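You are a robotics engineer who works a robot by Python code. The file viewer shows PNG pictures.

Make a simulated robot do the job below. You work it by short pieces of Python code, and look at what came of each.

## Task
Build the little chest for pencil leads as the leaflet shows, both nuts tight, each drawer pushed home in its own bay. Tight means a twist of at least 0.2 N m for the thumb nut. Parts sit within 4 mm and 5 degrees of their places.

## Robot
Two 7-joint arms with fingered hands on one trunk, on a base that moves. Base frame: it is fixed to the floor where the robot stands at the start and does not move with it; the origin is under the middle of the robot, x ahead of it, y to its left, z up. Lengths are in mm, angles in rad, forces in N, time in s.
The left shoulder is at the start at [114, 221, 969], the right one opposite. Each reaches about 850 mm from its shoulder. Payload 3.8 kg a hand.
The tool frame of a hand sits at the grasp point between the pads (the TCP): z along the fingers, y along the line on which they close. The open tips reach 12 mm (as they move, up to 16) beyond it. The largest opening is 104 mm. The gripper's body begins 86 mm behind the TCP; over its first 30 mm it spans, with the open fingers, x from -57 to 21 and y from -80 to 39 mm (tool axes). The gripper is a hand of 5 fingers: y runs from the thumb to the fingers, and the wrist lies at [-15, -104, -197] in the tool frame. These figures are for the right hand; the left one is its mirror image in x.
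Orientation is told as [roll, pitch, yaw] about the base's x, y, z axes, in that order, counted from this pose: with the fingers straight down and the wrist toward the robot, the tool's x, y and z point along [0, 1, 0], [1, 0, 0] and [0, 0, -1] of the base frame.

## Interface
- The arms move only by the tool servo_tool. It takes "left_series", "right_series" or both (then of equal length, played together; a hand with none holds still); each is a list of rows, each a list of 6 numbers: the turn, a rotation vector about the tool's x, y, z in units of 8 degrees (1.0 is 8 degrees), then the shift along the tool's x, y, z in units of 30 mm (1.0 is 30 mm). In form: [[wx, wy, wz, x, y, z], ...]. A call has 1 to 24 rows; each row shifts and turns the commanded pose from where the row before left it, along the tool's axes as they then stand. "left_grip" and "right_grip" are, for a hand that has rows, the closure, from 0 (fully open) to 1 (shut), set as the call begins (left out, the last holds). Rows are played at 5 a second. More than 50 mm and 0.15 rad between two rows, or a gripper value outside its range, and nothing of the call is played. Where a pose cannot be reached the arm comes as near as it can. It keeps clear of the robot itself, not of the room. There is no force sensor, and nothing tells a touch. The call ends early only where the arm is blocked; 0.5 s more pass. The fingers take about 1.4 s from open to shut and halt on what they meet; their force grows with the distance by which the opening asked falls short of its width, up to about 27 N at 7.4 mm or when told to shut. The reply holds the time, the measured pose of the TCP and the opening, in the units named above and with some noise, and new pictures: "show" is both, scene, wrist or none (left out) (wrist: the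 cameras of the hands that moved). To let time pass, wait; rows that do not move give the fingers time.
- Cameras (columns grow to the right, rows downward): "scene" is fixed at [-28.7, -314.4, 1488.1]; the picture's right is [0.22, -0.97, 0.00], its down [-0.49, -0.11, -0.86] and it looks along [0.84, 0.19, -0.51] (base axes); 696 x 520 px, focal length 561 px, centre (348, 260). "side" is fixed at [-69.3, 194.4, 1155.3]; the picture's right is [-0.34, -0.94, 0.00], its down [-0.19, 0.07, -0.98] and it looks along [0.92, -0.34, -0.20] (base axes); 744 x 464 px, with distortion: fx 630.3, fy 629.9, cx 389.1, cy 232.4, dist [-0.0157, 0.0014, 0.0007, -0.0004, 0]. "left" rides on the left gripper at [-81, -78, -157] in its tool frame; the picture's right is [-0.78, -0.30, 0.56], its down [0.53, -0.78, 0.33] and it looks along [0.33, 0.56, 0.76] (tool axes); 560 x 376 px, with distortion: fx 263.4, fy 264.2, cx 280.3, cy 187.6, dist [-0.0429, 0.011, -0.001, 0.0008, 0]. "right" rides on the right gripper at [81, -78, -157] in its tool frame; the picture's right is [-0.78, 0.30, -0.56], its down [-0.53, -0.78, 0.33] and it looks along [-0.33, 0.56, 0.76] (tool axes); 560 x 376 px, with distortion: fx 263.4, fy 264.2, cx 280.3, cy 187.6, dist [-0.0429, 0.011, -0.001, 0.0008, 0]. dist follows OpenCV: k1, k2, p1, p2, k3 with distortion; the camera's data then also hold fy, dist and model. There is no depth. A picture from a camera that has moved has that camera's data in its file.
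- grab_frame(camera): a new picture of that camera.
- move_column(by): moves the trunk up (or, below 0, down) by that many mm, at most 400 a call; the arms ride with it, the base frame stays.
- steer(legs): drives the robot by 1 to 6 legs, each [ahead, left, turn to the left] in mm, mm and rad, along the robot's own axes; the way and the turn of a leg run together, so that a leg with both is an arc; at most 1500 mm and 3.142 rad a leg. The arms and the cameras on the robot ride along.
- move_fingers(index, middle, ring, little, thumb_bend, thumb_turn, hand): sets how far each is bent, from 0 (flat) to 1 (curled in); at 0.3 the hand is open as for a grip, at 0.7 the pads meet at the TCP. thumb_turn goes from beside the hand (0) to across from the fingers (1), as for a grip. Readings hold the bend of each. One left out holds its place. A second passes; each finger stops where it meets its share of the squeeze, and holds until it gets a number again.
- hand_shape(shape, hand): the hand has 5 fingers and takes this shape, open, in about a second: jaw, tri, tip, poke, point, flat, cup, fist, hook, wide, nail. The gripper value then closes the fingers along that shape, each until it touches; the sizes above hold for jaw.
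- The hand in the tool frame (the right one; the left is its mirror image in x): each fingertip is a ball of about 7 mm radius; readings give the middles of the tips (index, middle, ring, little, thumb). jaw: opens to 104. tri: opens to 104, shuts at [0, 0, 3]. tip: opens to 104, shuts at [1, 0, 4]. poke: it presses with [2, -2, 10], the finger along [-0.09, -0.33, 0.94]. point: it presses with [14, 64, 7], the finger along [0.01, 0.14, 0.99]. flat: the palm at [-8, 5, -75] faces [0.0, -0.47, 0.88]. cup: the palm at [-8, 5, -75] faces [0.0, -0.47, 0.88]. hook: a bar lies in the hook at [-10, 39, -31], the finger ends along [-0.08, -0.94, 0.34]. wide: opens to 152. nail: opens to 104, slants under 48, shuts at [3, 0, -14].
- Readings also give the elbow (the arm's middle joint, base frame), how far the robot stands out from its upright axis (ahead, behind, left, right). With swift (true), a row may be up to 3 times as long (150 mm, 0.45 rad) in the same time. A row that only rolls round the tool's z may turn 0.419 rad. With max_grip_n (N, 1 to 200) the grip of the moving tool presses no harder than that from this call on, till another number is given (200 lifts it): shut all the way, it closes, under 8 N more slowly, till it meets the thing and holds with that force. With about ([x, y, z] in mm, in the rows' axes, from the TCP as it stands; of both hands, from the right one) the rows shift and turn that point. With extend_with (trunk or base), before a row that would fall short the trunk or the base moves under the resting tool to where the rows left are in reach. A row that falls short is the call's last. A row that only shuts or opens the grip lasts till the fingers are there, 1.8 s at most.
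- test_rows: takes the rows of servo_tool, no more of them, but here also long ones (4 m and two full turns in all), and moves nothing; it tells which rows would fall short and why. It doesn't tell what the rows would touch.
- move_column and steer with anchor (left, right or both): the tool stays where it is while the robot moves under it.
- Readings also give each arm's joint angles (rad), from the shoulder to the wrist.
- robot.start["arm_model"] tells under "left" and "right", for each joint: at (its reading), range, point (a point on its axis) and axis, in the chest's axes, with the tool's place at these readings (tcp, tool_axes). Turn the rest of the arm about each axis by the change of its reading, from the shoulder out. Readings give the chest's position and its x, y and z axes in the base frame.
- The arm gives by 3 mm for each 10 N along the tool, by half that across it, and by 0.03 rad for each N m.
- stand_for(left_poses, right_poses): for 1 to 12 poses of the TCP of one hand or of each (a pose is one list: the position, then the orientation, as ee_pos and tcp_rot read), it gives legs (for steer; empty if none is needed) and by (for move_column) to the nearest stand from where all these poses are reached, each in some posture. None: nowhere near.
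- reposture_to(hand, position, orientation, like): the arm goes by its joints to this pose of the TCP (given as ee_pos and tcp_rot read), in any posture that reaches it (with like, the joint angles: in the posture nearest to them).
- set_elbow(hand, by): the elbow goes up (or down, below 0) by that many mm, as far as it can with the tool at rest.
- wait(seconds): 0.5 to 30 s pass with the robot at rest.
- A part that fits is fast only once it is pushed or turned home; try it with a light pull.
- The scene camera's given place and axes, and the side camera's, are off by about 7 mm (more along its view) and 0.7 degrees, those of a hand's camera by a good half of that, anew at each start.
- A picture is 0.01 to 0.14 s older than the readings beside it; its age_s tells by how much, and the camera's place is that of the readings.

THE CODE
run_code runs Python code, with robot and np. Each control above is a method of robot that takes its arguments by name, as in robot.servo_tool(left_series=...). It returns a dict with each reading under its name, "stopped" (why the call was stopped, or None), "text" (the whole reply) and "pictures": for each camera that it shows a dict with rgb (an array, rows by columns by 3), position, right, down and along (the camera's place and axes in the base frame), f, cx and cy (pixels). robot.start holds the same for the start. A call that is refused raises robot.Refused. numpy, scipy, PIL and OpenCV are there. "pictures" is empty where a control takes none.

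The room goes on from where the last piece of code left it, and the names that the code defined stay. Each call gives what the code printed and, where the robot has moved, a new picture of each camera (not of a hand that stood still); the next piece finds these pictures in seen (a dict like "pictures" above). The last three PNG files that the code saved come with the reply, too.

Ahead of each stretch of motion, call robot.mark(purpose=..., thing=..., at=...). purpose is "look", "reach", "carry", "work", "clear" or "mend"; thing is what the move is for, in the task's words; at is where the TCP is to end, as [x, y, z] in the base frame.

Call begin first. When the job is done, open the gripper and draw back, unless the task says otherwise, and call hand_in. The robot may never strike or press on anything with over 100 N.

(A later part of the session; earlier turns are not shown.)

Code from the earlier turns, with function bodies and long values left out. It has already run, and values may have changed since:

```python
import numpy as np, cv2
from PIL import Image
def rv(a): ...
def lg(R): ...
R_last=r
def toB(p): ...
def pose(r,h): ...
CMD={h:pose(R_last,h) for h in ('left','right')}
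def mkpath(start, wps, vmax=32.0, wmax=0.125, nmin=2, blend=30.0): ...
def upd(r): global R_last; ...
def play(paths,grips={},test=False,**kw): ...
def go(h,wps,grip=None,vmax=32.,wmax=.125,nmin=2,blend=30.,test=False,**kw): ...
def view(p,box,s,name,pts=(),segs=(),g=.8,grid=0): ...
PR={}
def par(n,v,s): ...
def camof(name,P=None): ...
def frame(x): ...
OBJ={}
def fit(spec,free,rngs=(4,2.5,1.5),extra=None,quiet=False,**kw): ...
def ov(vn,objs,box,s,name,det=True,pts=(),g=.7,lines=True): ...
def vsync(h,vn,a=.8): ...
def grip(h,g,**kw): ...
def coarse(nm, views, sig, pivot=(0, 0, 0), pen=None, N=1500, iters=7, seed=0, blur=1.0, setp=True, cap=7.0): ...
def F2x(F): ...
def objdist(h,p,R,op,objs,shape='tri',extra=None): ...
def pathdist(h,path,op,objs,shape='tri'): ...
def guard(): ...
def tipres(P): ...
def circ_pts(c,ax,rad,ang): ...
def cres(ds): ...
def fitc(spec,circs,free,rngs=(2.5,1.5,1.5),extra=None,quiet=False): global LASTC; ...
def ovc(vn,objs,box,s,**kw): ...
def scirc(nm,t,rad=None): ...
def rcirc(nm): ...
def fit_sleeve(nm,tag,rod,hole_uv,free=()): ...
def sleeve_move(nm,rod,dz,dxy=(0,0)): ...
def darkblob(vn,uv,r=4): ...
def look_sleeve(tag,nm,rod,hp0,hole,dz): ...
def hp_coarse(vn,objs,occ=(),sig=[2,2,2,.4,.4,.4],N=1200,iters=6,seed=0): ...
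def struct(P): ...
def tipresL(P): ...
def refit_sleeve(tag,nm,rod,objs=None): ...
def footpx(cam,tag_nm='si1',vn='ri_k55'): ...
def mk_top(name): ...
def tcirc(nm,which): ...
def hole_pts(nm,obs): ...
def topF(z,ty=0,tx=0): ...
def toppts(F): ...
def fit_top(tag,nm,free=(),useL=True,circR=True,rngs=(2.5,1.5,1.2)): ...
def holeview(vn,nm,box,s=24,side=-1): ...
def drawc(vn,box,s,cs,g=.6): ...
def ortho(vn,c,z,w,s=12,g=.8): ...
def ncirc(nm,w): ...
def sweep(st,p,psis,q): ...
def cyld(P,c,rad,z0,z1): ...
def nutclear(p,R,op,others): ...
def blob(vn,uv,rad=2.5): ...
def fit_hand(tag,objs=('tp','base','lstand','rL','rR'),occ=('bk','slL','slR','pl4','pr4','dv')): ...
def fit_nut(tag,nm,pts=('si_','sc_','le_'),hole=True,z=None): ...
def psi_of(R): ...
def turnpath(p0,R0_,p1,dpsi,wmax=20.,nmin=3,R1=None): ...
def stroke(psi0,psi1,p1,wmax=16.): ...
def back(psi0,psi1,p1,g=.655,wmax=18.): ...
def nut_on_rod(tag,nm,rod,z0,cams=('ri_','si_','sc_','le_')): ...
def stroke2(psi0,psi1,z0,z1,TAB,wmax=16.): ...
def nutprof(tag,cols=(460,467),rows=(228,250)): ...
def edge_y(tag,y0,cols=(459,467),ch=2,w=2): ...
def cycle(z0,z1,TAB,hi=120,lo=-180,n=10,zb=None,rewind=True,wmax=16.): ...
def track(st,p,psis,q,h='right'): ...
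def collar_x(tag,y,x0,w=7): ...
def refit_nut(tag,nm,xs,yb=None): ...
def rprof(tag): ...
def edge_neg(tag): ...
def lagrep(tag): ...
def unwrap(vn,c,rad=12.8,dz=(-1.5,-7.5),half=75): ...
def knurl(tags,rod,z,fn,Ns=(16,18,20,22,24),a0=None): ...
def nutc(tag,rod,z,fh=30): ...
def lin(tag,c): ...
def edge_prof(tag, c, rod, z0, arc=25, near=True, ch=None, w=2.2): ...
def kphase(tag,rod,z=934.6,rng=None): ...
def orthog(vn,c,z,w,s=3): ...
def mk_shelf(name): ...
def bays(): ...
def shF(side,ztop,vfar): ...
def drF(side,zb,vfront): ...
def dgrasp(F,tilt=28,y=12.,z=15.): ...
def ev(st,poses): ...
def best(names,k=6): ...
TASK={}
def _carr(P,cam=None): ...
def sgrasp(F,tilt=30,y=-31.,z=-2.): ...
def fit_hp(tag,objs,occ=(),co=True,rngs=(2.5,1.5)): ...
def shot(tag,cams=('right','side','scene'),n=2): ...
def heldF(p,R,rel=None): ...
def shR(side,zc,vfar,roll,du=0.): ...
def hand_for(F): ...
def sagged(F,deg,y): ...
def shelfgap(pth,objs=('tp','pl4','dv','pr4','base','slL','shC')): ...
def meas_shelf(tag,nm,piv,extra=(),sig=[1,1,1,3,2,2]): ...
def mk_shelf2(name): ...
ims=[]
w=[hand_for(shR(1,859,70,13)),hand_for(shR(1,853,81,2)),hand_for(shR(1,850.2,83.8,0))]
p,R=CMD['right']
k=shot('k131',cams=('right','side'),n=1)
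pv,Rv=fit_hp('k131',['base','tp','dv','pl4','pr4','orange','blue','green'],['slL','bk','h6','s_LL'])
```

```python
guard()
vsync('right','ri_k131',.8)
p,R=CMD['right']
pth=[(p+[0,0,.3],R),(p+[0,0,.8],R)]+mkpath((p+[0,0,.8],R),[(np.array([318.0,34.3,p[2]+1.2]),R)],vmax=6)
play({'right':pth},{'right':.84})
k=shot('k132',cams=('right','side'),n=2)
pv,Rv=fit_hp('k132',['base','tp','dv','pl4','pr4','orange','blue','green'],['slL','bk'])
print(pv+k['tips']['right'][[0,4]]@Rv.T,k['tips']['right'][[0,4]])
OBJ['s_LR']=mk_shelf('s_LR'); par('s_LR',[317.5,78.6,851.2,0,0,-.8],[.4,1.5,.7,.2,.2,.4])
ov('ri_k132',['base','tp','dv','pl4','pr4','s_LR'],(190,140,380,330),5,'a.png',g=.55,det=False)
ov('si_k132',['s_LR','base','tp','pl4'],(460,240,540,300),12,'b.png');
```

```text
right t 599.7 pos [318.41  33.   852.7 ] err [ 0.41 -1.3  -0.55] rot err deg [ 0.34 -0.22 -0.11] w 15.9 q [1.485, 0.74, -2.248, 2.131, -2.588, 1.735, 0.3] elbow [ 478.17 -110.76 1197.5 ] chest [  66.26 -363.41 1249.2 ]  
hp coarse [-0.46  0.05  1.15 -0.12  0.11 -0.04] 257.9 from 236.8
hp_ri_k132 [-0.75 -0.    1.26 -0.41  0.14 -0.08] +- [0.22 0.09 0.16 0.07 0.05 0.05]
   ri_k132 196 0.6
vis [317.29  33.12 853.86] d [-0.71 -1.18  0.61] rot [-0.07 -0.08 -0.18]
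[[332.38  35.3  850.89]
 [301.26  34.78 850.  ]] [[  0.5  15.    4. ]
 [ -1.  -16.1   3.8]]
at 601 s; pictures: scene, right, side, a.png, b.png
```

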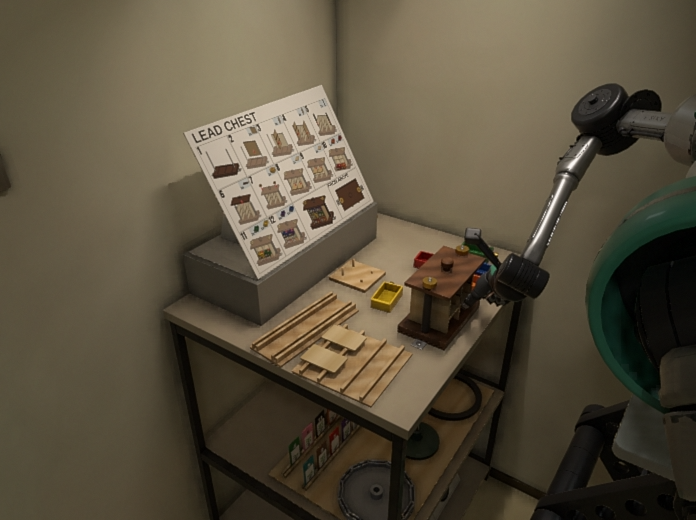

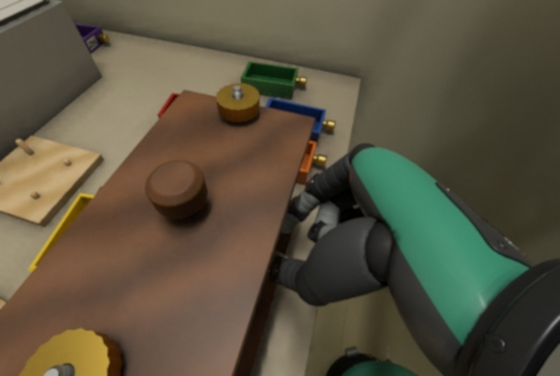

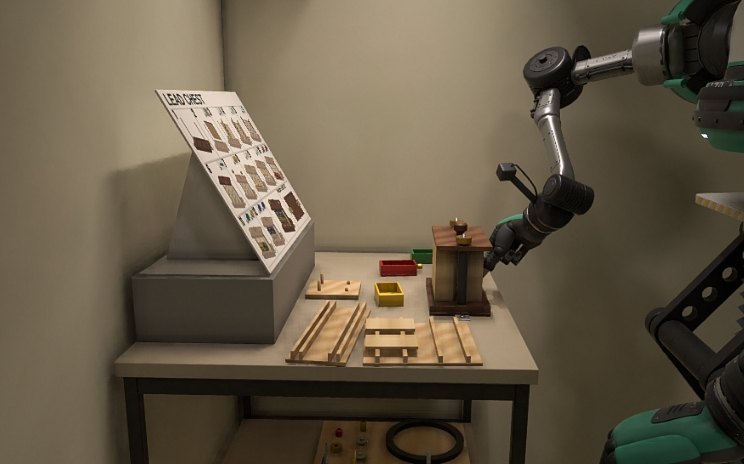

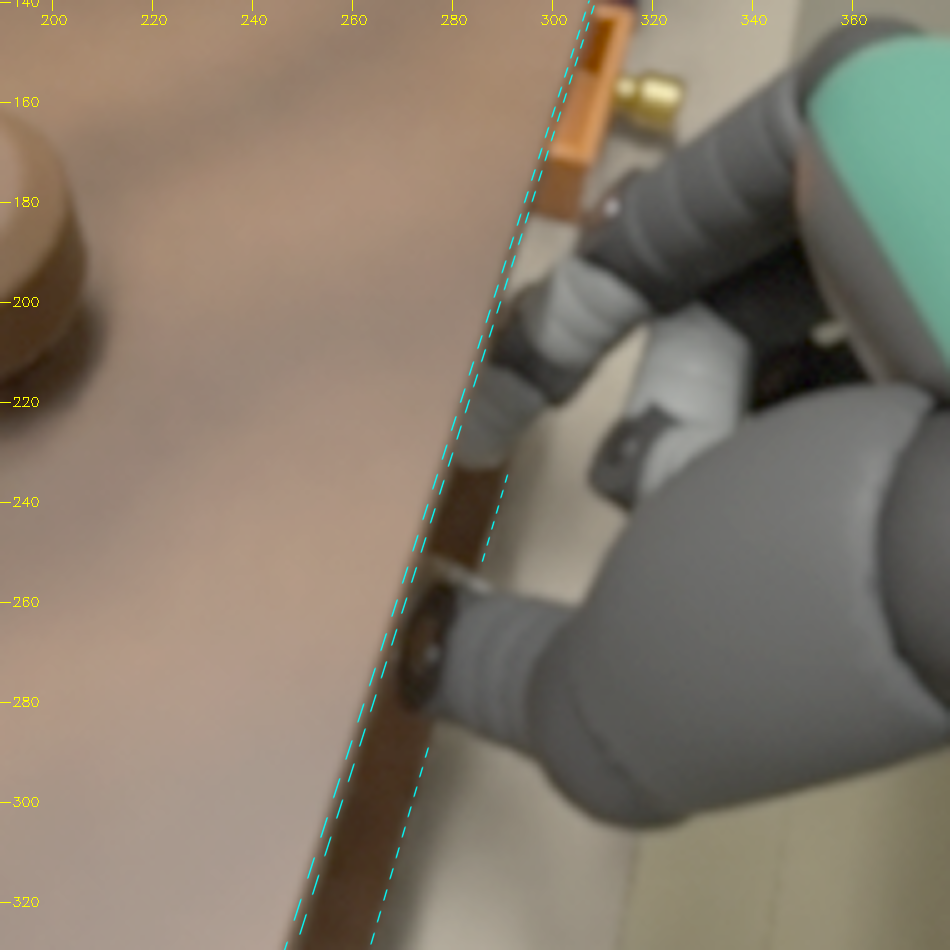

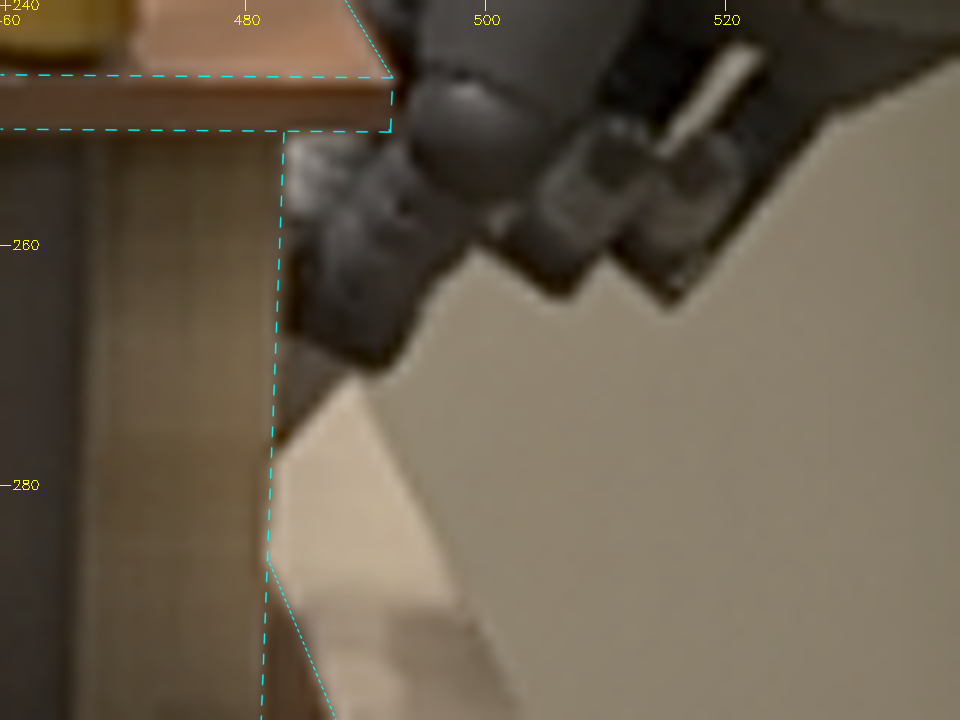

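```python
guard()
p,R=CMD['right']
gC=sgrasp(frame(PR['shC']),y=-31.3); hov=(gC[0]+[0,0,16],gC[1])
w0=(p+[-10,-30,4],R)
robot.mark(purpose='clear',thing='second lower shelf',at=toB(w0[0]))
go('right',[w0],vmax=16)
k=shot('k133',cams=('right',),n=1)
pv,Rv=fit_hp('k133',['base','tp','dv','pl4','pr4','orange','blue','green'],['slL','bk','s_LL','s_LR'])
ov('ri_k133',['base','tp','dv','pl4','pr4','s_LL','s_LR'],(140,140,330,330),5,'a.png',g=.5,det=False)
pth=mkpath(w0,[(np.array([175,0,864.]),gC[1]),(np.array([122,70,860.]),gC[1]),(np.array([120.5,145,852.]),gC[1]),hov],vmax=30,blend=35)
print(gC[0],pathdist('right',pth+[gC],53,['tp','pl4','dv','base','shC','shD','carr','yellow'],'tip'))
play({'right':pth+[gC]},test=True)
Fh=sagged(frame(PR['shC']),4.7,-31.3); REL=(gC[1].T@(Fh[0]-gC[0]),gC[1].T@Fh[1])
for sd in (-1,1):
  for x in (shR(sd,894,35,18),shR(sd,891,80,13),shR(sd,891,86,13),shR(sd,885,96,2),shR(sd,882.3,100,0),shR(sd,882.3,105,0)):
    h_=hand_for(x); print(sd,h_[0],{k_:round(v,1) for k_,v in objdist('right',*h_,41,['tp','dv','pl4','pr4'],'tip').items()})
```

```text
right t 601.8 pos [308.63   3.19 856.9 ] err [ 0.63 -1.11 -0.35] rot err deg [ 0.34 -0.22 -0.11] w 17.0 q [1.457, 0.731, -2.257, 2.211, -2.601, 1.812, 0.368] elbow [ 477.93 -114.69 1189.  ] chest [  66.35 -363.06 1249.2 ]  
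hp coarse [-0.3  -0.24  0.1  -0.43  0.12  0.05] 291.3 from 274.8
hp_ri_k133 [-0.24  0.05 -0.29 -0.37  0.14  0.08] +- [0.05 0.07 0.11 0.05 0.04 0.04]
   ri_k133 481 0.63
vis [308.39   3.23 856.36] d [ 0.39 -1.07 -0.89] rot [-0.02 -0.08 -0.03]
[120.63 165.14 821.07] {'tp': (21.1, 6), 'pl4': (30.4, 4), 'dv': (30.2, 1), 'base': (36.3, 0), 'shC': (4.0, 13), 'shD': (5.1, 13), 'carr': (2.3, 13), 'yellow': (89.0, 13), 'table': (10.3, 13), 'chest': (6.9, 5)}
every row is in reach
right fingertips at the last pose, as now bent (base frame): [[790.0, -160.0, 816.0], [761.0, -185.0, 856.0], [752.0, -202.0, 854.0], [747.0, -214.0, 855.0], [759.0, -151.0, 817.0]]
-1 [264.89 -35.45 896.34] {'tp': 59.8, 'dv': 67.7, 'pl4': 69.3, 'pr4': 80.0, 'chest': 56.4}
-1 [265.31   9.55 893.4 ] {'tp': 19.6, 'dv': 22.7, 'pl4': 24.3, 'pr4': 45.2, 'chest': 11.4}
-1 [265.39  15.55 893.4 ] {'tp': 14.3, 'dv': 16.7, 'pl4': 18.3, 'pr4': 41.0, 'chest': 5.4}
-1 [265.06  25.55 887.46] {'tp': 10.2, 'dv': 6.7, 'pl4': 8.2, 'pr4': 36.9, 'chest': -4.6}
-1 [265.03  29.55 884.76] {'tp': 7.4, 'dv': 2.7, 'pl4': 4.2, 'pr4': 35.3, 'chest': -8.6}
-1 [265.1   34.55 884.76] {'tp': 3.0, 'dv': -2.3, 'pl4': -0.8, 'pr4': 32.7, 'chest': -13.6}
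1 [316.69 -35.45 896.34] {'tp': 59.3, 'dv': 68.8, 'pl4': 82.8, 'pr4': 66.5, 'chest': 56.4}
1 [317.11   9.55 893.4 ] {'tp': 19.2, 'dv': 23.8, 'pl4': 49.7, 'pr4': 21.5, 'chest': 11.4}
1 [317.19  15.55 893.4 ] {'tp': 13.8, 'dv': 17.8, 'pl4': 46.7, 'pr4': 15.5, 'chest': 5.4}
1 [316.86  25.55 887.46] {'tp': 9.8, 'dv': 7.7, 'pl4': 39.7, 'pr4': 5.5, 'chest': -4.6}
1 [316.83  29.55 884.76] {'tp': 6.9, 'dv': 3.7, 'pl4': 37.7, 'pr4': 1.5, 'chest': -8.6}
1 [316.9   34.55 884.76] {'tp': 2.6, 'dv': -1.3, 'pl4': 36.0, 'pr4': -3.5, 'chest': -13.6}
at 602 s; pictures: scene, right, side, a.png
```

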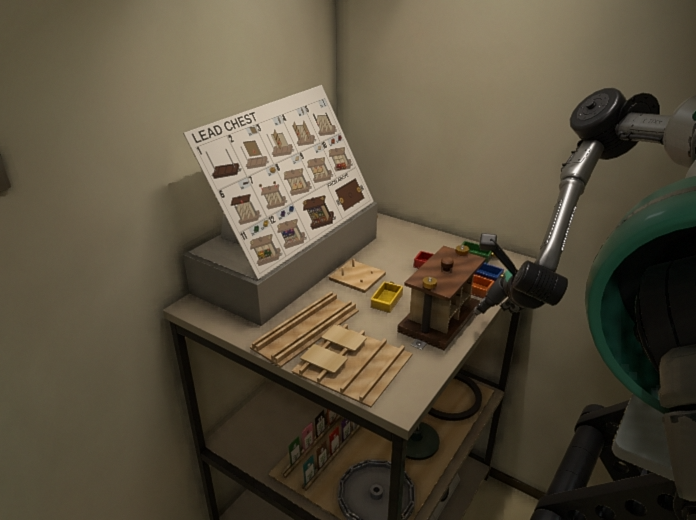

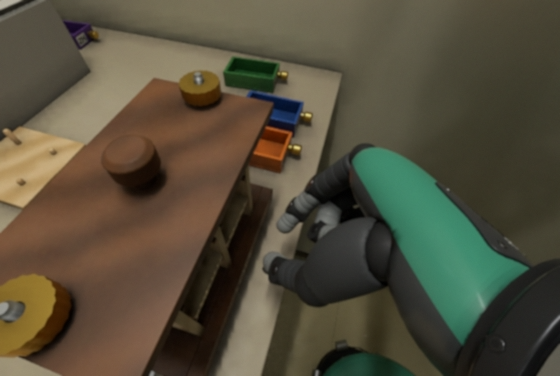

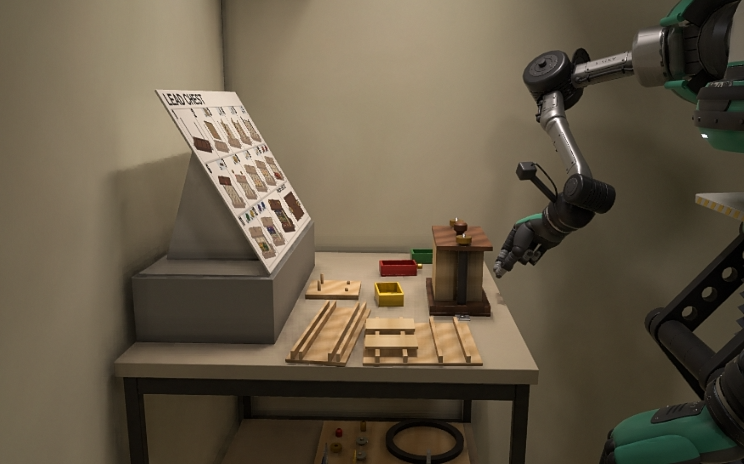

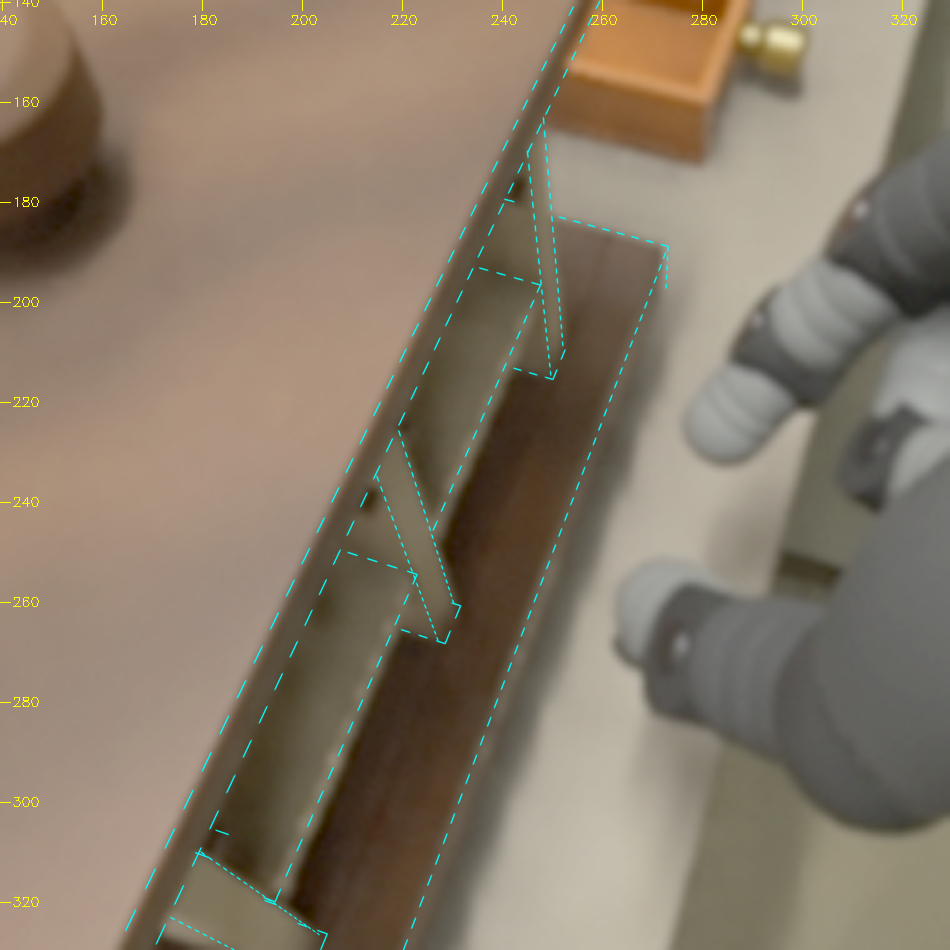

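```python
guard()
robot.mark(purpose='reach',thing='first upper shelf',at=toB(gC[0]))
pth=mkpath(CMD['right'],[(np.array([175,-3,864.]),gC[1]),(np.array([122,70,860.]),gC[1]),(np.array([120.5,145,852.]),gC[1]),hov],vmax=30,blend=35)
play({'right':pth},{'right':.48})
k=shot('k134',cams=('right','side'))
pv,Rv=fit_hp('k134',['shC','shD','carr','yellow'],[])
F=frame(PR['shC']); tips=pv+k['tips']['right'][[0,4]]@Rv.T
print((tips-F[0])@F[1])
ov('ri_k134',['shC','shD','carr'],(130,170,350,370),5,'a.png')
ov('si_k134',['shC','shD','carr'],(350,280,470,370),8,'b.png');
```

```text
right t 605.2 pos [120.8  164.63 836.7 ] err [ 0.16 -0.51 -0.37] rot err deg [ 0.38 -0.34  0.16] w 52.0 q [1.386, 0.035, -2.051, 1.304, -2.285, 1.635, 0.044] elbow [ 285.74  -53.52 1165.7 ] chest [  66.7  -363.99 1248.9 ]  
hp coarse [ 1.   -1.08  0.98  0.12 -0.06 -0.06] 188.2 from 145.3
hp_ri_k134 [ 0.94 -1.11  0.68  0.15 -0.12 -0.07] +- [0.06 0.07 0.13 0.12 0.06 0.03]
   ri_k134 374 0.56
vis [121.86 163.46 837.33] d [ 1.23 -1.67  0.27] rot [ 0.59 -0.46  0.09]
[[ 34.11 -32.3   13.53]
 [-33.2  -32.92  14.64]]
at 606 s; pictures: scene, right, side, a.png, b.png
```

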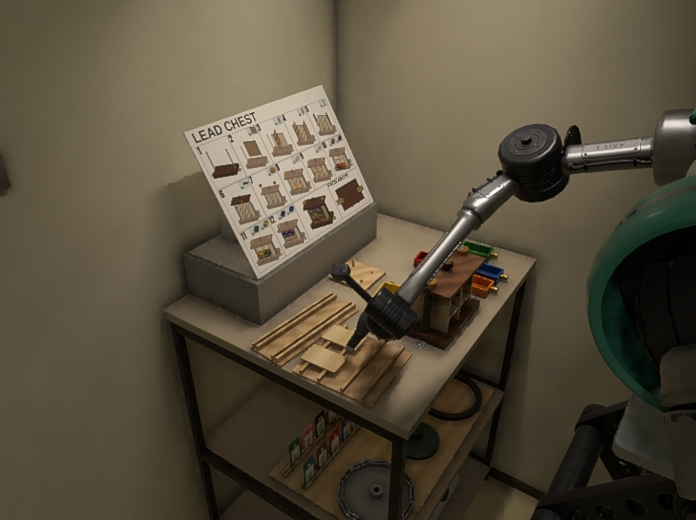

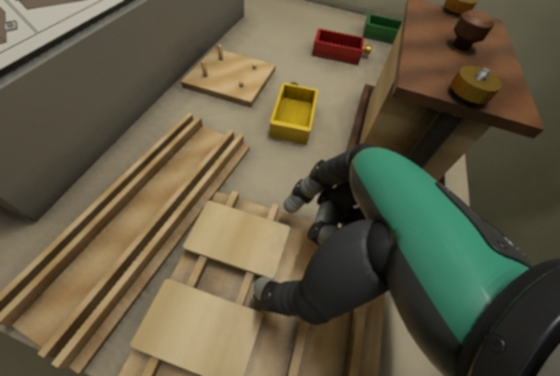

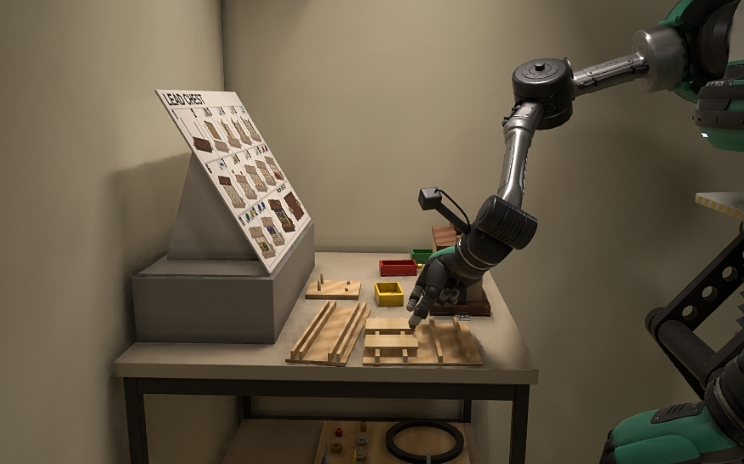

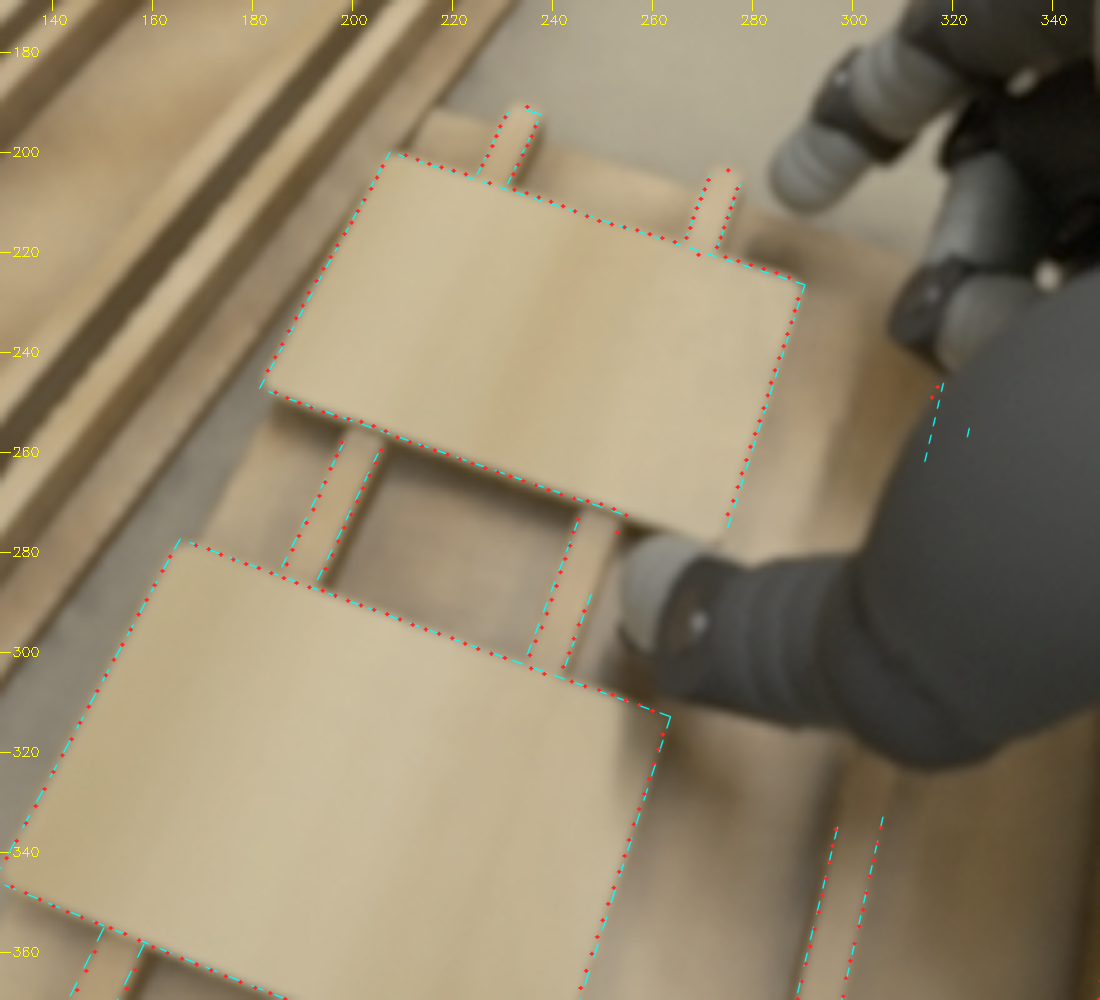

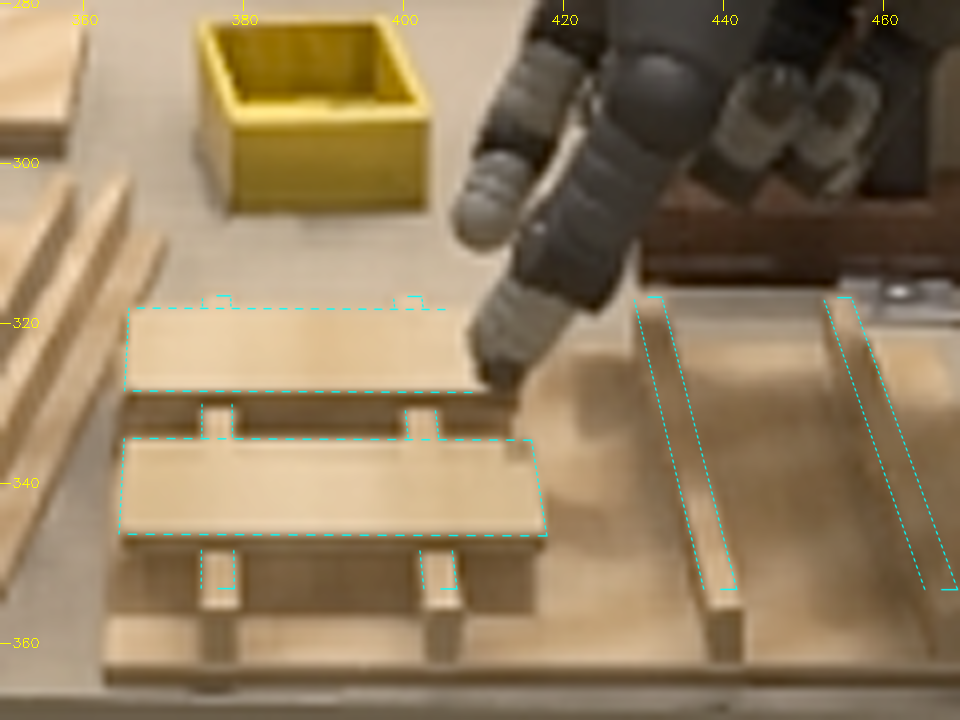

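```python
guard()
vsync('right','ri_k134',.85)
go('right',[(gC[0]+[.3,0,.4],gC[1])],vmax=10)
grip('right',1.0,max_grip_n=8)
k=shot('k135',cams=('right','side'),n=1)
pv,Rv=fit_hp('k135',['shD','carr','yellow'],['shC'])
par('h1',PR['shC'],[2,2,2,3,3,3])
fit({'ri_k135':(['h1'],[]),'si_k135':(['h1'],[])},['h1'],rngs=(3,2,1.5))
F=frame(PR['h1']); tips=pv+k['tips']['right'][[0,4]]@Rv.T
print((tips-F[0])@F[1])
ov('ri_k135',['h1','shD'],(150,150,350,330),5,'a.png');
vsync('right','ri_k135',.8)
Fh=sagged(frame(PR['h1']),4.5,-31.5); REL=(Rv.T@(Fh[0]-pv),Rv.T@Fh[1])
a=hand_for(shR(1,894,32,18)); p,R=CMD['right']
R1=R@rv([0,np.radians(4.5),0]); Rm=R1@rv(lg(R1.T@a[1])*.45)
pth=mkpath(CMD['right'],[(p+[0,-3,28],R),(np.array([124,70,876.]),R1),(np.array([130,-12,888.]),R1),(np.array([195,-55,895.]),Rm),(np.array([a[0][0]-14,-52,a[0][2]]),a[1]),a],vmax=22,blend=25)
print(len(pth),a[0],shelfgap(pth,('tp','pl4','dv','pr4','base','slL','shD')),pathdist('right',pth,41,['tp','pl4','dv','base'],'tip'))
c=hand_for(shR(1,882.3,100,0)); print(c[0])
play({'right':pth+mkpath(a,[hand_for(shR(1,891,82,13)),c])},test=True);
```

```text
right t 607.0 pos [119.8 165.  819.9] err [-1.13 -0.13 -1.57] rot err deg [ 0.26 -0.    0.21] w 52.0 q [1.353, 0.017, -2.063, 1.251, -2.297, 1.599, 0.04] elbow [ 279.6   -52.51 1155.1 ] chest [  66.73 -364.09 1248.9 ]  
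grip 41.8 [ -0.5  27.5   4.2  -8.2  -2.7 -51.6   0.5 -27.8   2.9] 
hp coarse [ 1.18 -0.16  1.08  0.11  0.03 -0.07] 165.8 from 142.6
hp_ri_k135 [ 1.14 -0.18  0.92  0.11 -0.05 -0.11] +- [0.06 0.04 0.12 0.12 0.06 0.03]
   ri_k135 312 0.55
vis [121.25 164.84 821.02] d [ 0.32 -0.3  -0.45] rot [ 0.36 -0.06  0.11]
h1 [119.29 198.18 820.32  -0.39  -0.13   1.66] +- [0.11 0.09 0.18 0.42 0.32 0.26]
   ri_k135 104 0.38   si_k135 33 0.46
[[ 28.5  -31.7   -3.43]
 [-26.8  -31.45  -1.73]]
21 [317.39 -38.7  895.41] {'tp': (12.5, 20), 'pl4': (25.4, 16), 'dv': (10.0, 20), 'pr4': (9.5, 20), 'base': (66.9, 20), 'slL': (49.5, 12), 'shD': (23.3, 0)} {'tp': (35.3, 7), 'pl4': (63.4, 6), 'dv': (71.9, 20), 'base': (56.3, 0), 'table': (20.0, 0), 'chest': (34.4, 7)}
[317.83  29.3  884.11]
right hand would fall short: row 16, 17 (row 16: joint 4 at its end (1 is at the shoulder); short by 11.0 mm and 0.017 rad; another posture of the arm reaches the last pose; with extend_with the robot looks for a place from which the rows are in reach)
right fingertips at the last pose, as now bent (base frame): [[938.0, -359.0, 880.0], [895.0, -386.0, 925.0], [886.0, -402.0, 921.0], [880.0, -413.0, 919.0], [886.0, -339.0, 881.0]]
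at 609 s; pictures: scene, right, side, a.png
```

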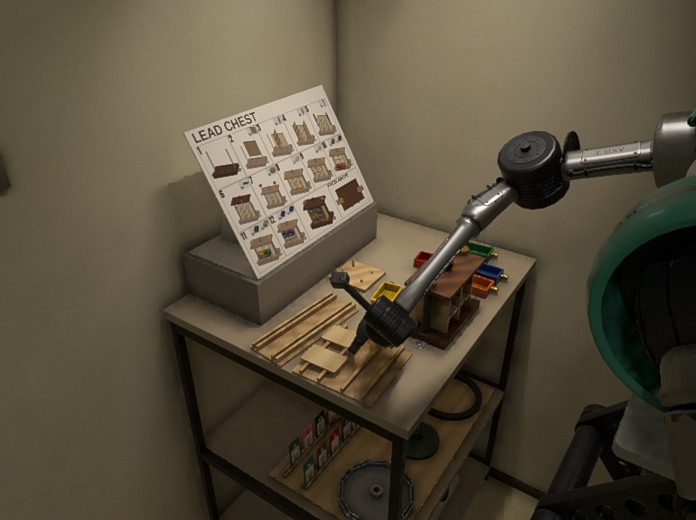

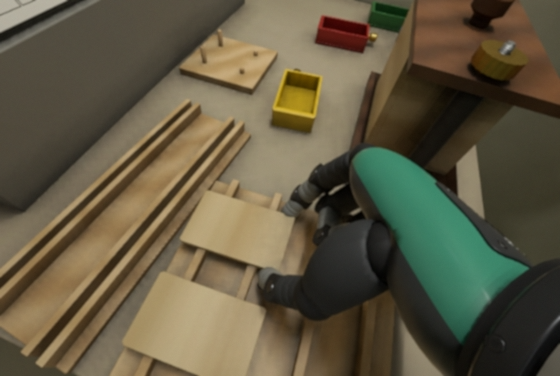

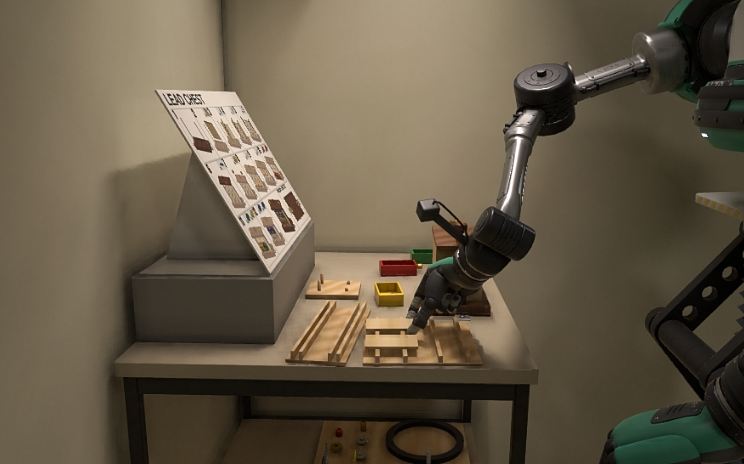

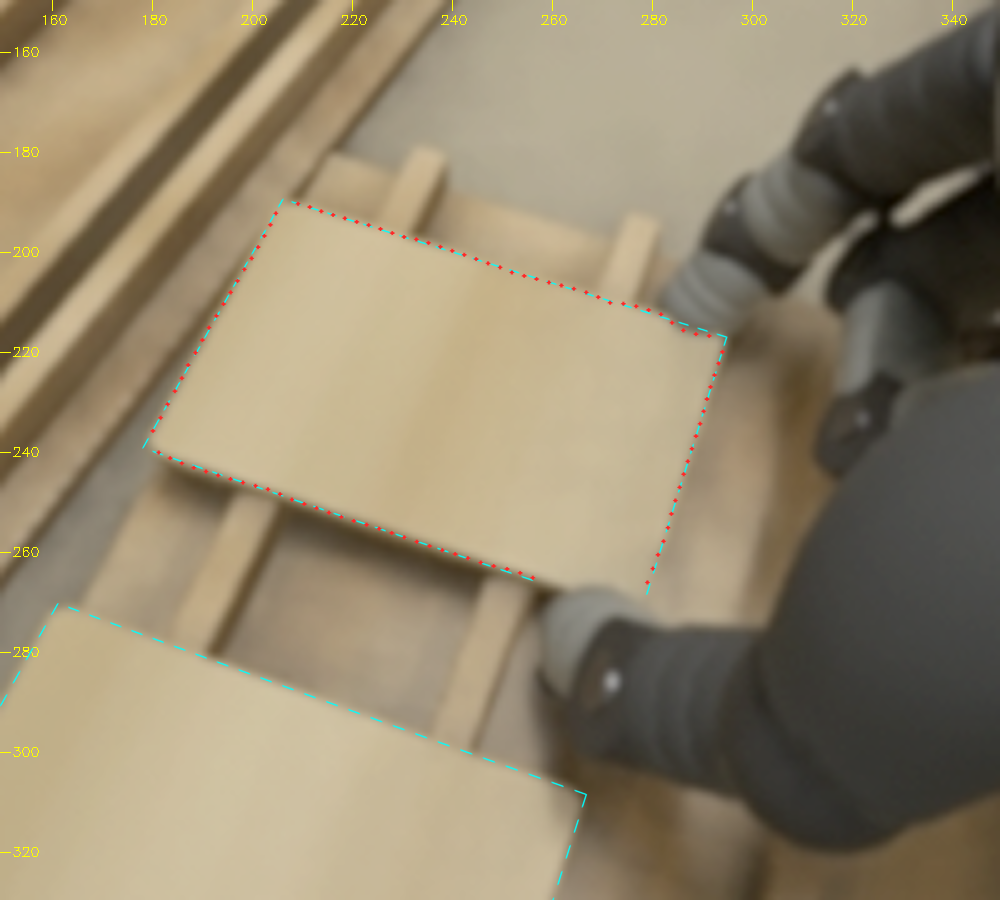

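```python
guard()
print(TASK.keys() if hasattr(TASK,'keys') else TASK)
TK={}
TK['UR']=[a,pth[-4],c]
TK['UL']=[hand_for(shR(-1,894,20,18)),hand_for(shR(-1,894,32,18)),hand_for(shR(-1,882,100,0))]
TK['D']=[sgrasp(frame(PR['shD']))]
for n in ('red','orange','blue','green','yellow'): TK[n]=[dgrasp(frame(PR[n]),16)]
for sd in (-1,1):
    for zb in (819,851,883): TK['d%d_%d'%(sd,zb)]=[dgrasp(drF(sd,zb+2,-45),16),dgrasp(drF(sd,zb,15),16)]
for ch in (1249,1280,1305,1330):
    print(ch,{k_:ev((66,-353,88,ch),v)[0] for k_,v in TK.items()})
```

```text
dict_keys(['shA', 'shB', 'shC', 'shD', 'red', 'orange', 'yellow', 'green', 'blue'])
1249 {'UR': -1, 'UL': -1, 'D': 0.21, 'red': 0.3, 'orange': 0.3, 'blue': 0.3, 'green': 0.3, 'yellow': 0.3, 'd-1_819': 0.27, 'd-1_851': 0.29, 'd-1_883': 0.22, 'd1_819': 0.25, 'd1_851': 0.23, 'd1_883': 0.16}
1280 {'UR': 0.06, 'UL': 0.1, 'D': 0.13, 'red': 0.3, 'orange': 0.3, 'blue': 0.3, 'green': 0.3, 'yellow': 0.19, 'd-1_819': 0.25, 'd-1_851': 0.27, 'd-1_883': 0.3, 'd1_819': 0.3, 'd1_851': 0.26, 'd1_883': 0.23}
1305 {'UR': 0.03, 'UL': 0.14, 'D': 0.05, 'red': 0.3, 'orange': 0.3, 'blue': 0.3, 'green': 0.3, 'yellow': 0.06, 'd-1_819': 0.3, 'd-1_851': 0.25, 'd-1_883': 0.28, 'd1_819': 0.3, 'd1_851': 0.3, 'd1_883': 0.26}
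1330 {'UR': -1, 'UL': 0.1, 'D': -1, 'red': 0.3, 'orange': 0.3, 'blue': 0.3, 'green': 0.3, 'yellow': 0.12, 'd-1_819': 0.3, 'd-1_851': 0.29, 'd-1_883': 0.26, 'd1_819': 0.3, 'd1_851': 0.3, 'd1_883': 0.3}
at 609 s; pictures: none, as the robot has not moved
```

```python
guard()
robot.mark(purpose='carry',thing='first upper shelf',at=toB(c[0]))
before={h:pose(R_last,h) for h in ('left','right')}
r=robot.move_column(by=40); upd(r); print(r['text'])
k=shot('k136',cams=('right','side'))
for h in ('left','right'): print(h,k['pose'][h][0]-before[h][0],np.degrees(lg(k['pose'][h][1]@before[h][1].T)))
CMD['left']=(CMD['left'][0]+k['pose']['left'][0]-before['left'][0],CMD['left'][1])
CMD['right']=(CMD['right'][0]+[0,0,40],CMD['right'][1])
pv,Rv=fit_hp('k136',['shD','carr','yellow','tp'],[])
par('h1',F2x(heldF(pv,Rv)),[2,2,2,5,3,3])
coarse('h1',{'ri_k136':[],'si_k136':[]},[1,1,1,3,2,2],pivot=(0,-32,-1.5))
fit({'ri_k136':(['h1'],[]),'si_k136':(['h1'],[])},['h1'],rngs=(2,1.5))
F=frame(PR['h1']); tips=pv+k['tips']['right'][[0,4]]@Rv.T
print((tips-F[0])@F[1])
ov('ri_k136',['h1','shD'],(150,150,350,330),5,'a.png')
ov('si_k136',['h1'],(350,260,470,350),8,'b.png');
```

```text
t: 610.0
left_ee_pos: [286.7, -177.9, 842.6]
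left_tcp_rot: [0.002, -0.003, 0.523]
left_gripper_width: 14.6
left_shape: tri
left_bend: [0.65, 0.65, 0.95, 0.96, 0.64, 1.0]
left_fingertips: [[-8.4, 13.1, 4.7], [7.6, 13.8, 4.0], [25.2, -7.2, -54.7], [35.9, -7.4, -61.7], [-0.2, -15.1, 2.4]]
left_joint angles: [-0.574, 0.66, 0.456, 1.855, 1.307, -1.063, -0.974]
left_elbow: [128.6, -537.7, 1088.0]
right_ee_pos: [774.8, -154.2, 858.6]
right_tcp_rot: [0.526, 0.0, -0.33]
right_gripper_width: 41.2
right_shape: tip
right_bend: [0.54, 1.0, 1.0, 1.0, 0.53, 1.0]
right_fingertips: [[-0.5, 27.5, 4.2], [-8.5, -1.8, -58.1], [-24.2, -4.4, -66.3], [-37.2, -5.0, -71.1], [0.5, -27.8, 2.9]]
right_joint angles: [1.356, -0.014, -2.112, 1.211, -2.243, 1.555, 0.042]
right_elbow: [838.0, -419.5, 1204.0]
trunk travel left (down, up): [-360.0, 96.0]
robot x, y, heading: [545.5, -618.2, 1.178]
stands out: [531.0, 361.0, 542.0, 338.0]
chest position: [535.4, -639.3, 1289.4]
chest axes: [[0.3889, 0.9209, -0.0267], [-0.9212, 0.389, -0.0002], [0.0102, 0.0247, 0.9996]]
left [ 0.64 -0.29 40.45] [ 0.29 -0.46  0.  ]
right [-0.66  1.62 39.35] [-0.17 -0.   -0.11]
hp coarse [ 1.69 -0.64  1.3   0.09  0.05  0.05] 193.4 from 141.9
hp_ri_k136 [ 1.61 -0.66  1.15 -0.01  0.08 -0.03] +- [0.07 0.06 0.1  0.06 0.05 0.03]
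   ri_k136 406 0.48
vis [121.06 165.98 860.6 ] d [-0.13  1.09 -0.5 ] rot [-0.21  0.12 -0.01]
coarse h1 [-0.39  0.63  0.23  2.27  0.63  0.31] 57.3 from 55.1
h1 [118.73 199.82 858.43  -2.73   0.07   2.07] +- [0.11 0.11 0.17 0.41 0.32 0.26]
   ri_k136 94 0.74   si_k136 33 0.94
[[ 28.62 -32.35  -3.26]
 [-26.68 -31.72  -1.59]]
at 611 s; pictures: scene, right, left, side, a.png, b.png
```

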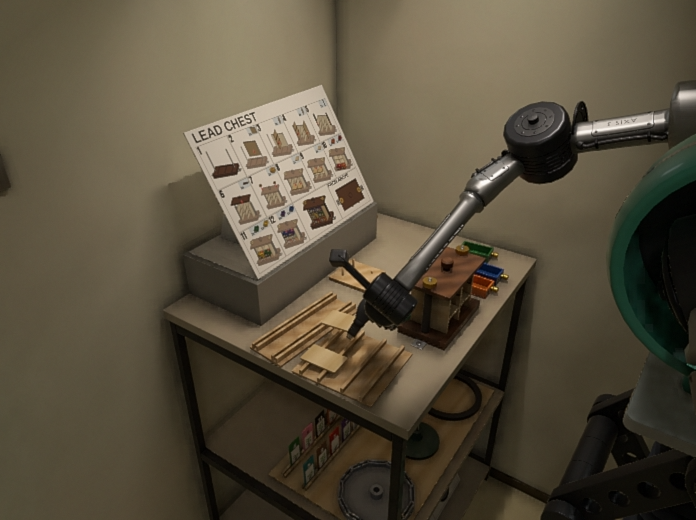

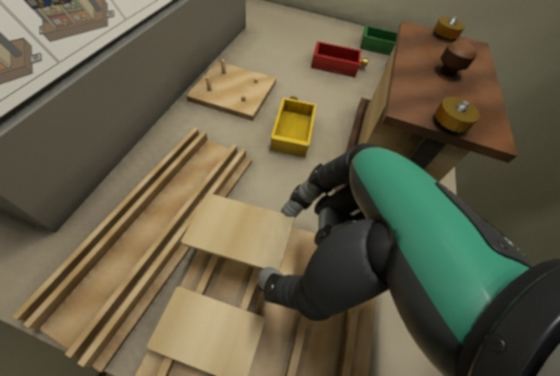

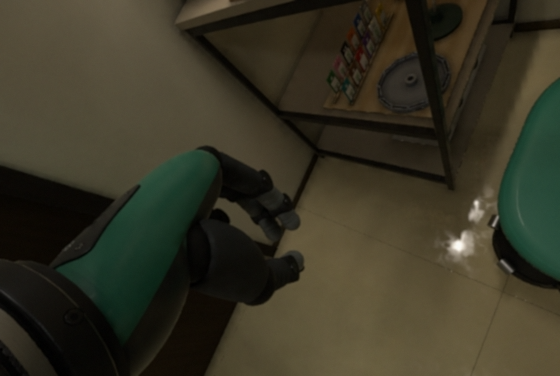

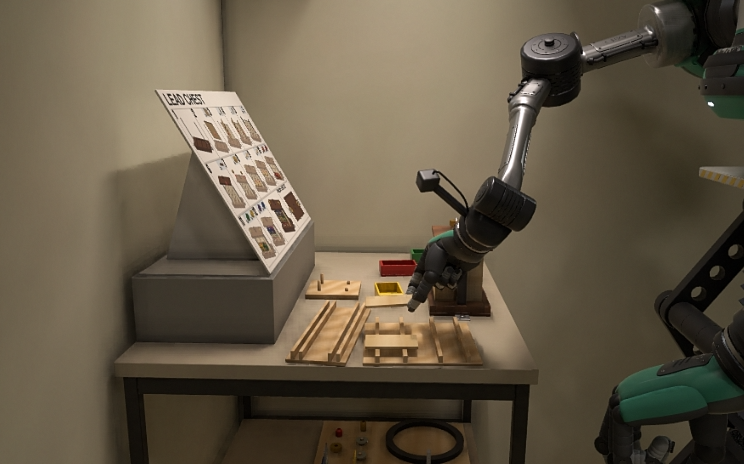

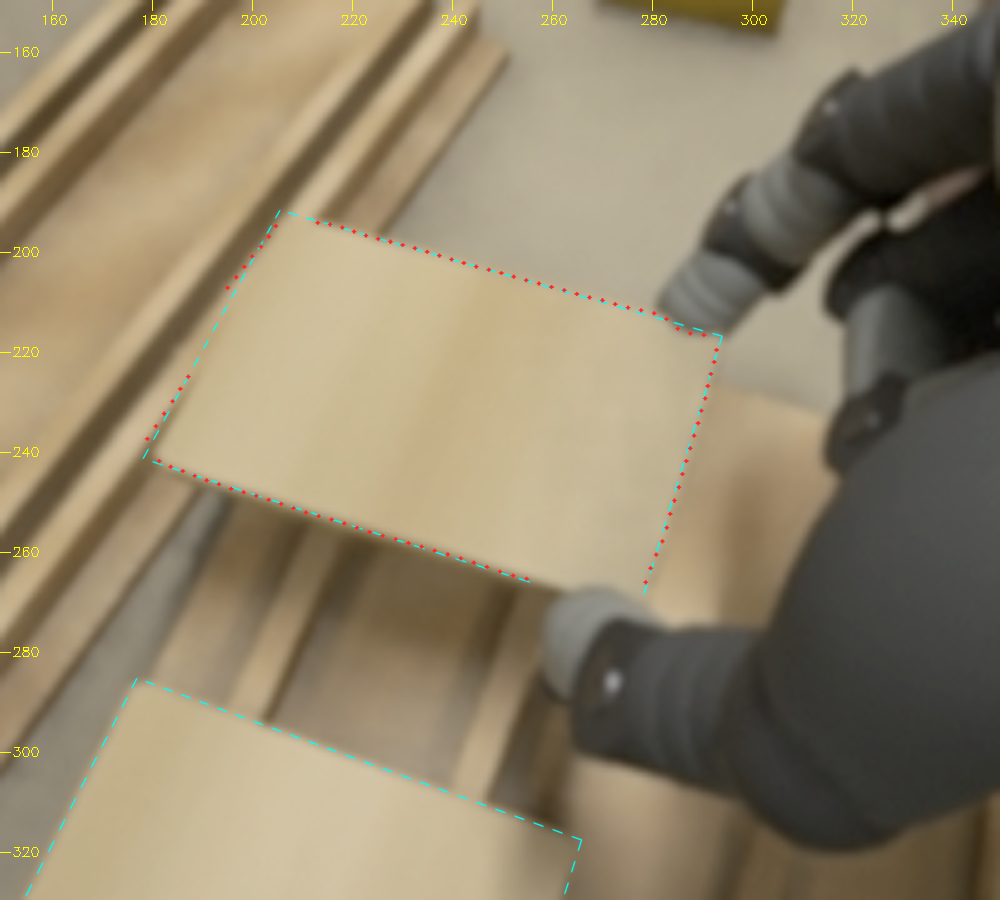

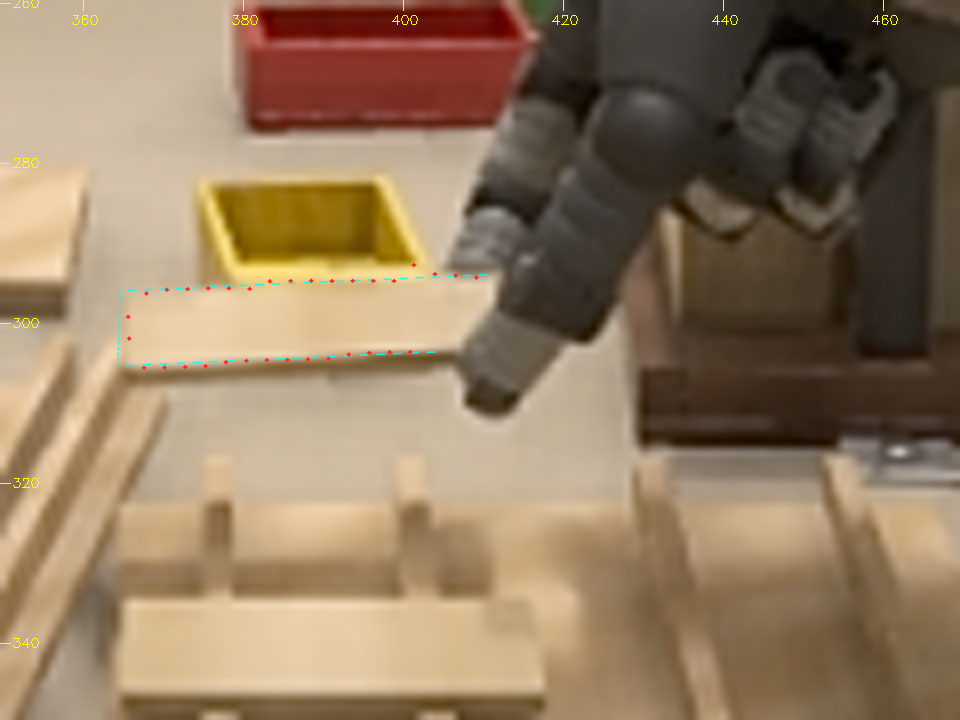

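```python
guard()
vsync('right','ri_k136',.8)
x=PR['h1'].copy(); x[1]-=.4; x[5]=1.7; Fh=sagged(frame(x),.7,-32); REL=(Rv.T@(Fh[0]-pv),Rv.T@Fh[1])
def carry_path(sd,first):
    a=hand_for(shR(sd,894,32,18)); p,R=CMD['right']
    R1=R@rv([0,np.radians(3.4),0]); Rm=R1@rv(lg(R1.T@a[1])*.45)
    pth=mkpath(CMD['right'],first(p,R,R1)+[(np.array([130,-12,888.]),R1),(np.array([190,-53,895.]),Rm),(np.array([a[0][0]-14,-50,a[0][2]]),a[1]),a],vmax=22,blend=25)
    print(len(pth),a[0],shelfgap(pth,('tp','pl4','dv','pr4','base','slL')),pathdist('right',pth,41,['tp','pl4','dv','base'],'tip'))
    c=hand_for(shR(sd,882.3,100,0))
    play({'right':pth},test=True); play({'right':[pth[i] for i in (5,10,14,-1)]+mkpath(a,[hand_for(shR(sd,891,82,13)),c])},test=True)
    return pth,a,c
for sd in (1,-1): pth,a,c=carry_path(sd,lambda p,R,R1:[(np.array([123,70,876.]),R1)])
```

```text
20 [317.79 -38.7  895.54] {'tp': (12.5, 19), 'pl4': (23.3, 15), 'dv': (10.0, 19), 'pr4': (9.5, 19), 'base': (66.9, 19), 'slL': (50.0, 11)} {'tp': (36.1, 6), 'pl4': (63.9, 5), 'dv': (72.0, 19), 'base': (67.5, 1), 'table': (51.4, 0), 'chest': (35.1, 6)}
every row is in reach
right fingertips at the last pose, as now bent (base frame): [[911.0, -423.0, 884.0], [884.0, -456.0, 938.0], [875.0, -473.0, 936.0], [869.0, -484.0, 934.0], [863.0, -405.0, 901.0]]
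every row is in reach
right fingertips at the last pose, as now bent (base frame): [[938.0, -360.0, 881.0], [896.0, -388.0, 928.0], [887.0, -404.0, 925.0], [882.0, -416.0, 923.0], [886.0, -341.0, 882.0]]
17 [265.99 -38.7  895.54] {'tp': (12.4, 16), 'pl4': (10.6, 16), 'dv': (10.8, 16), 'pr4': (51.1, 16), 'base': (66.9, 16), 'slL': (44.7, 16)} {'tp': (36.7, 5), 'pl4': (63.7, 5), 'dv': (71.1, 16), 'base': (67.5, 1), 'table': (51.5, 0), 'chest': (35.7, 5)}
every row is in reach
right fingertips at the last pose, as now bent (base frame): [[863.0, -405.0, 884.0], [836.0, -438.0, 938.0], [827.0, -454.0, 936.0], [820.0, -466.0, 934.0], [814.0, -386.0, 901.0]]
every row is in reach
right fingertips at the last pose, as now bent (base frame): [[889.0, -342.0, 881.0], [847.0, -370.0, 928.0], [839.0, -386.0, 925.0], [833.0, -398.0, 923.0], [838.0, -323.0, 881.0]]
at 611 s; pictures: scene, side
```

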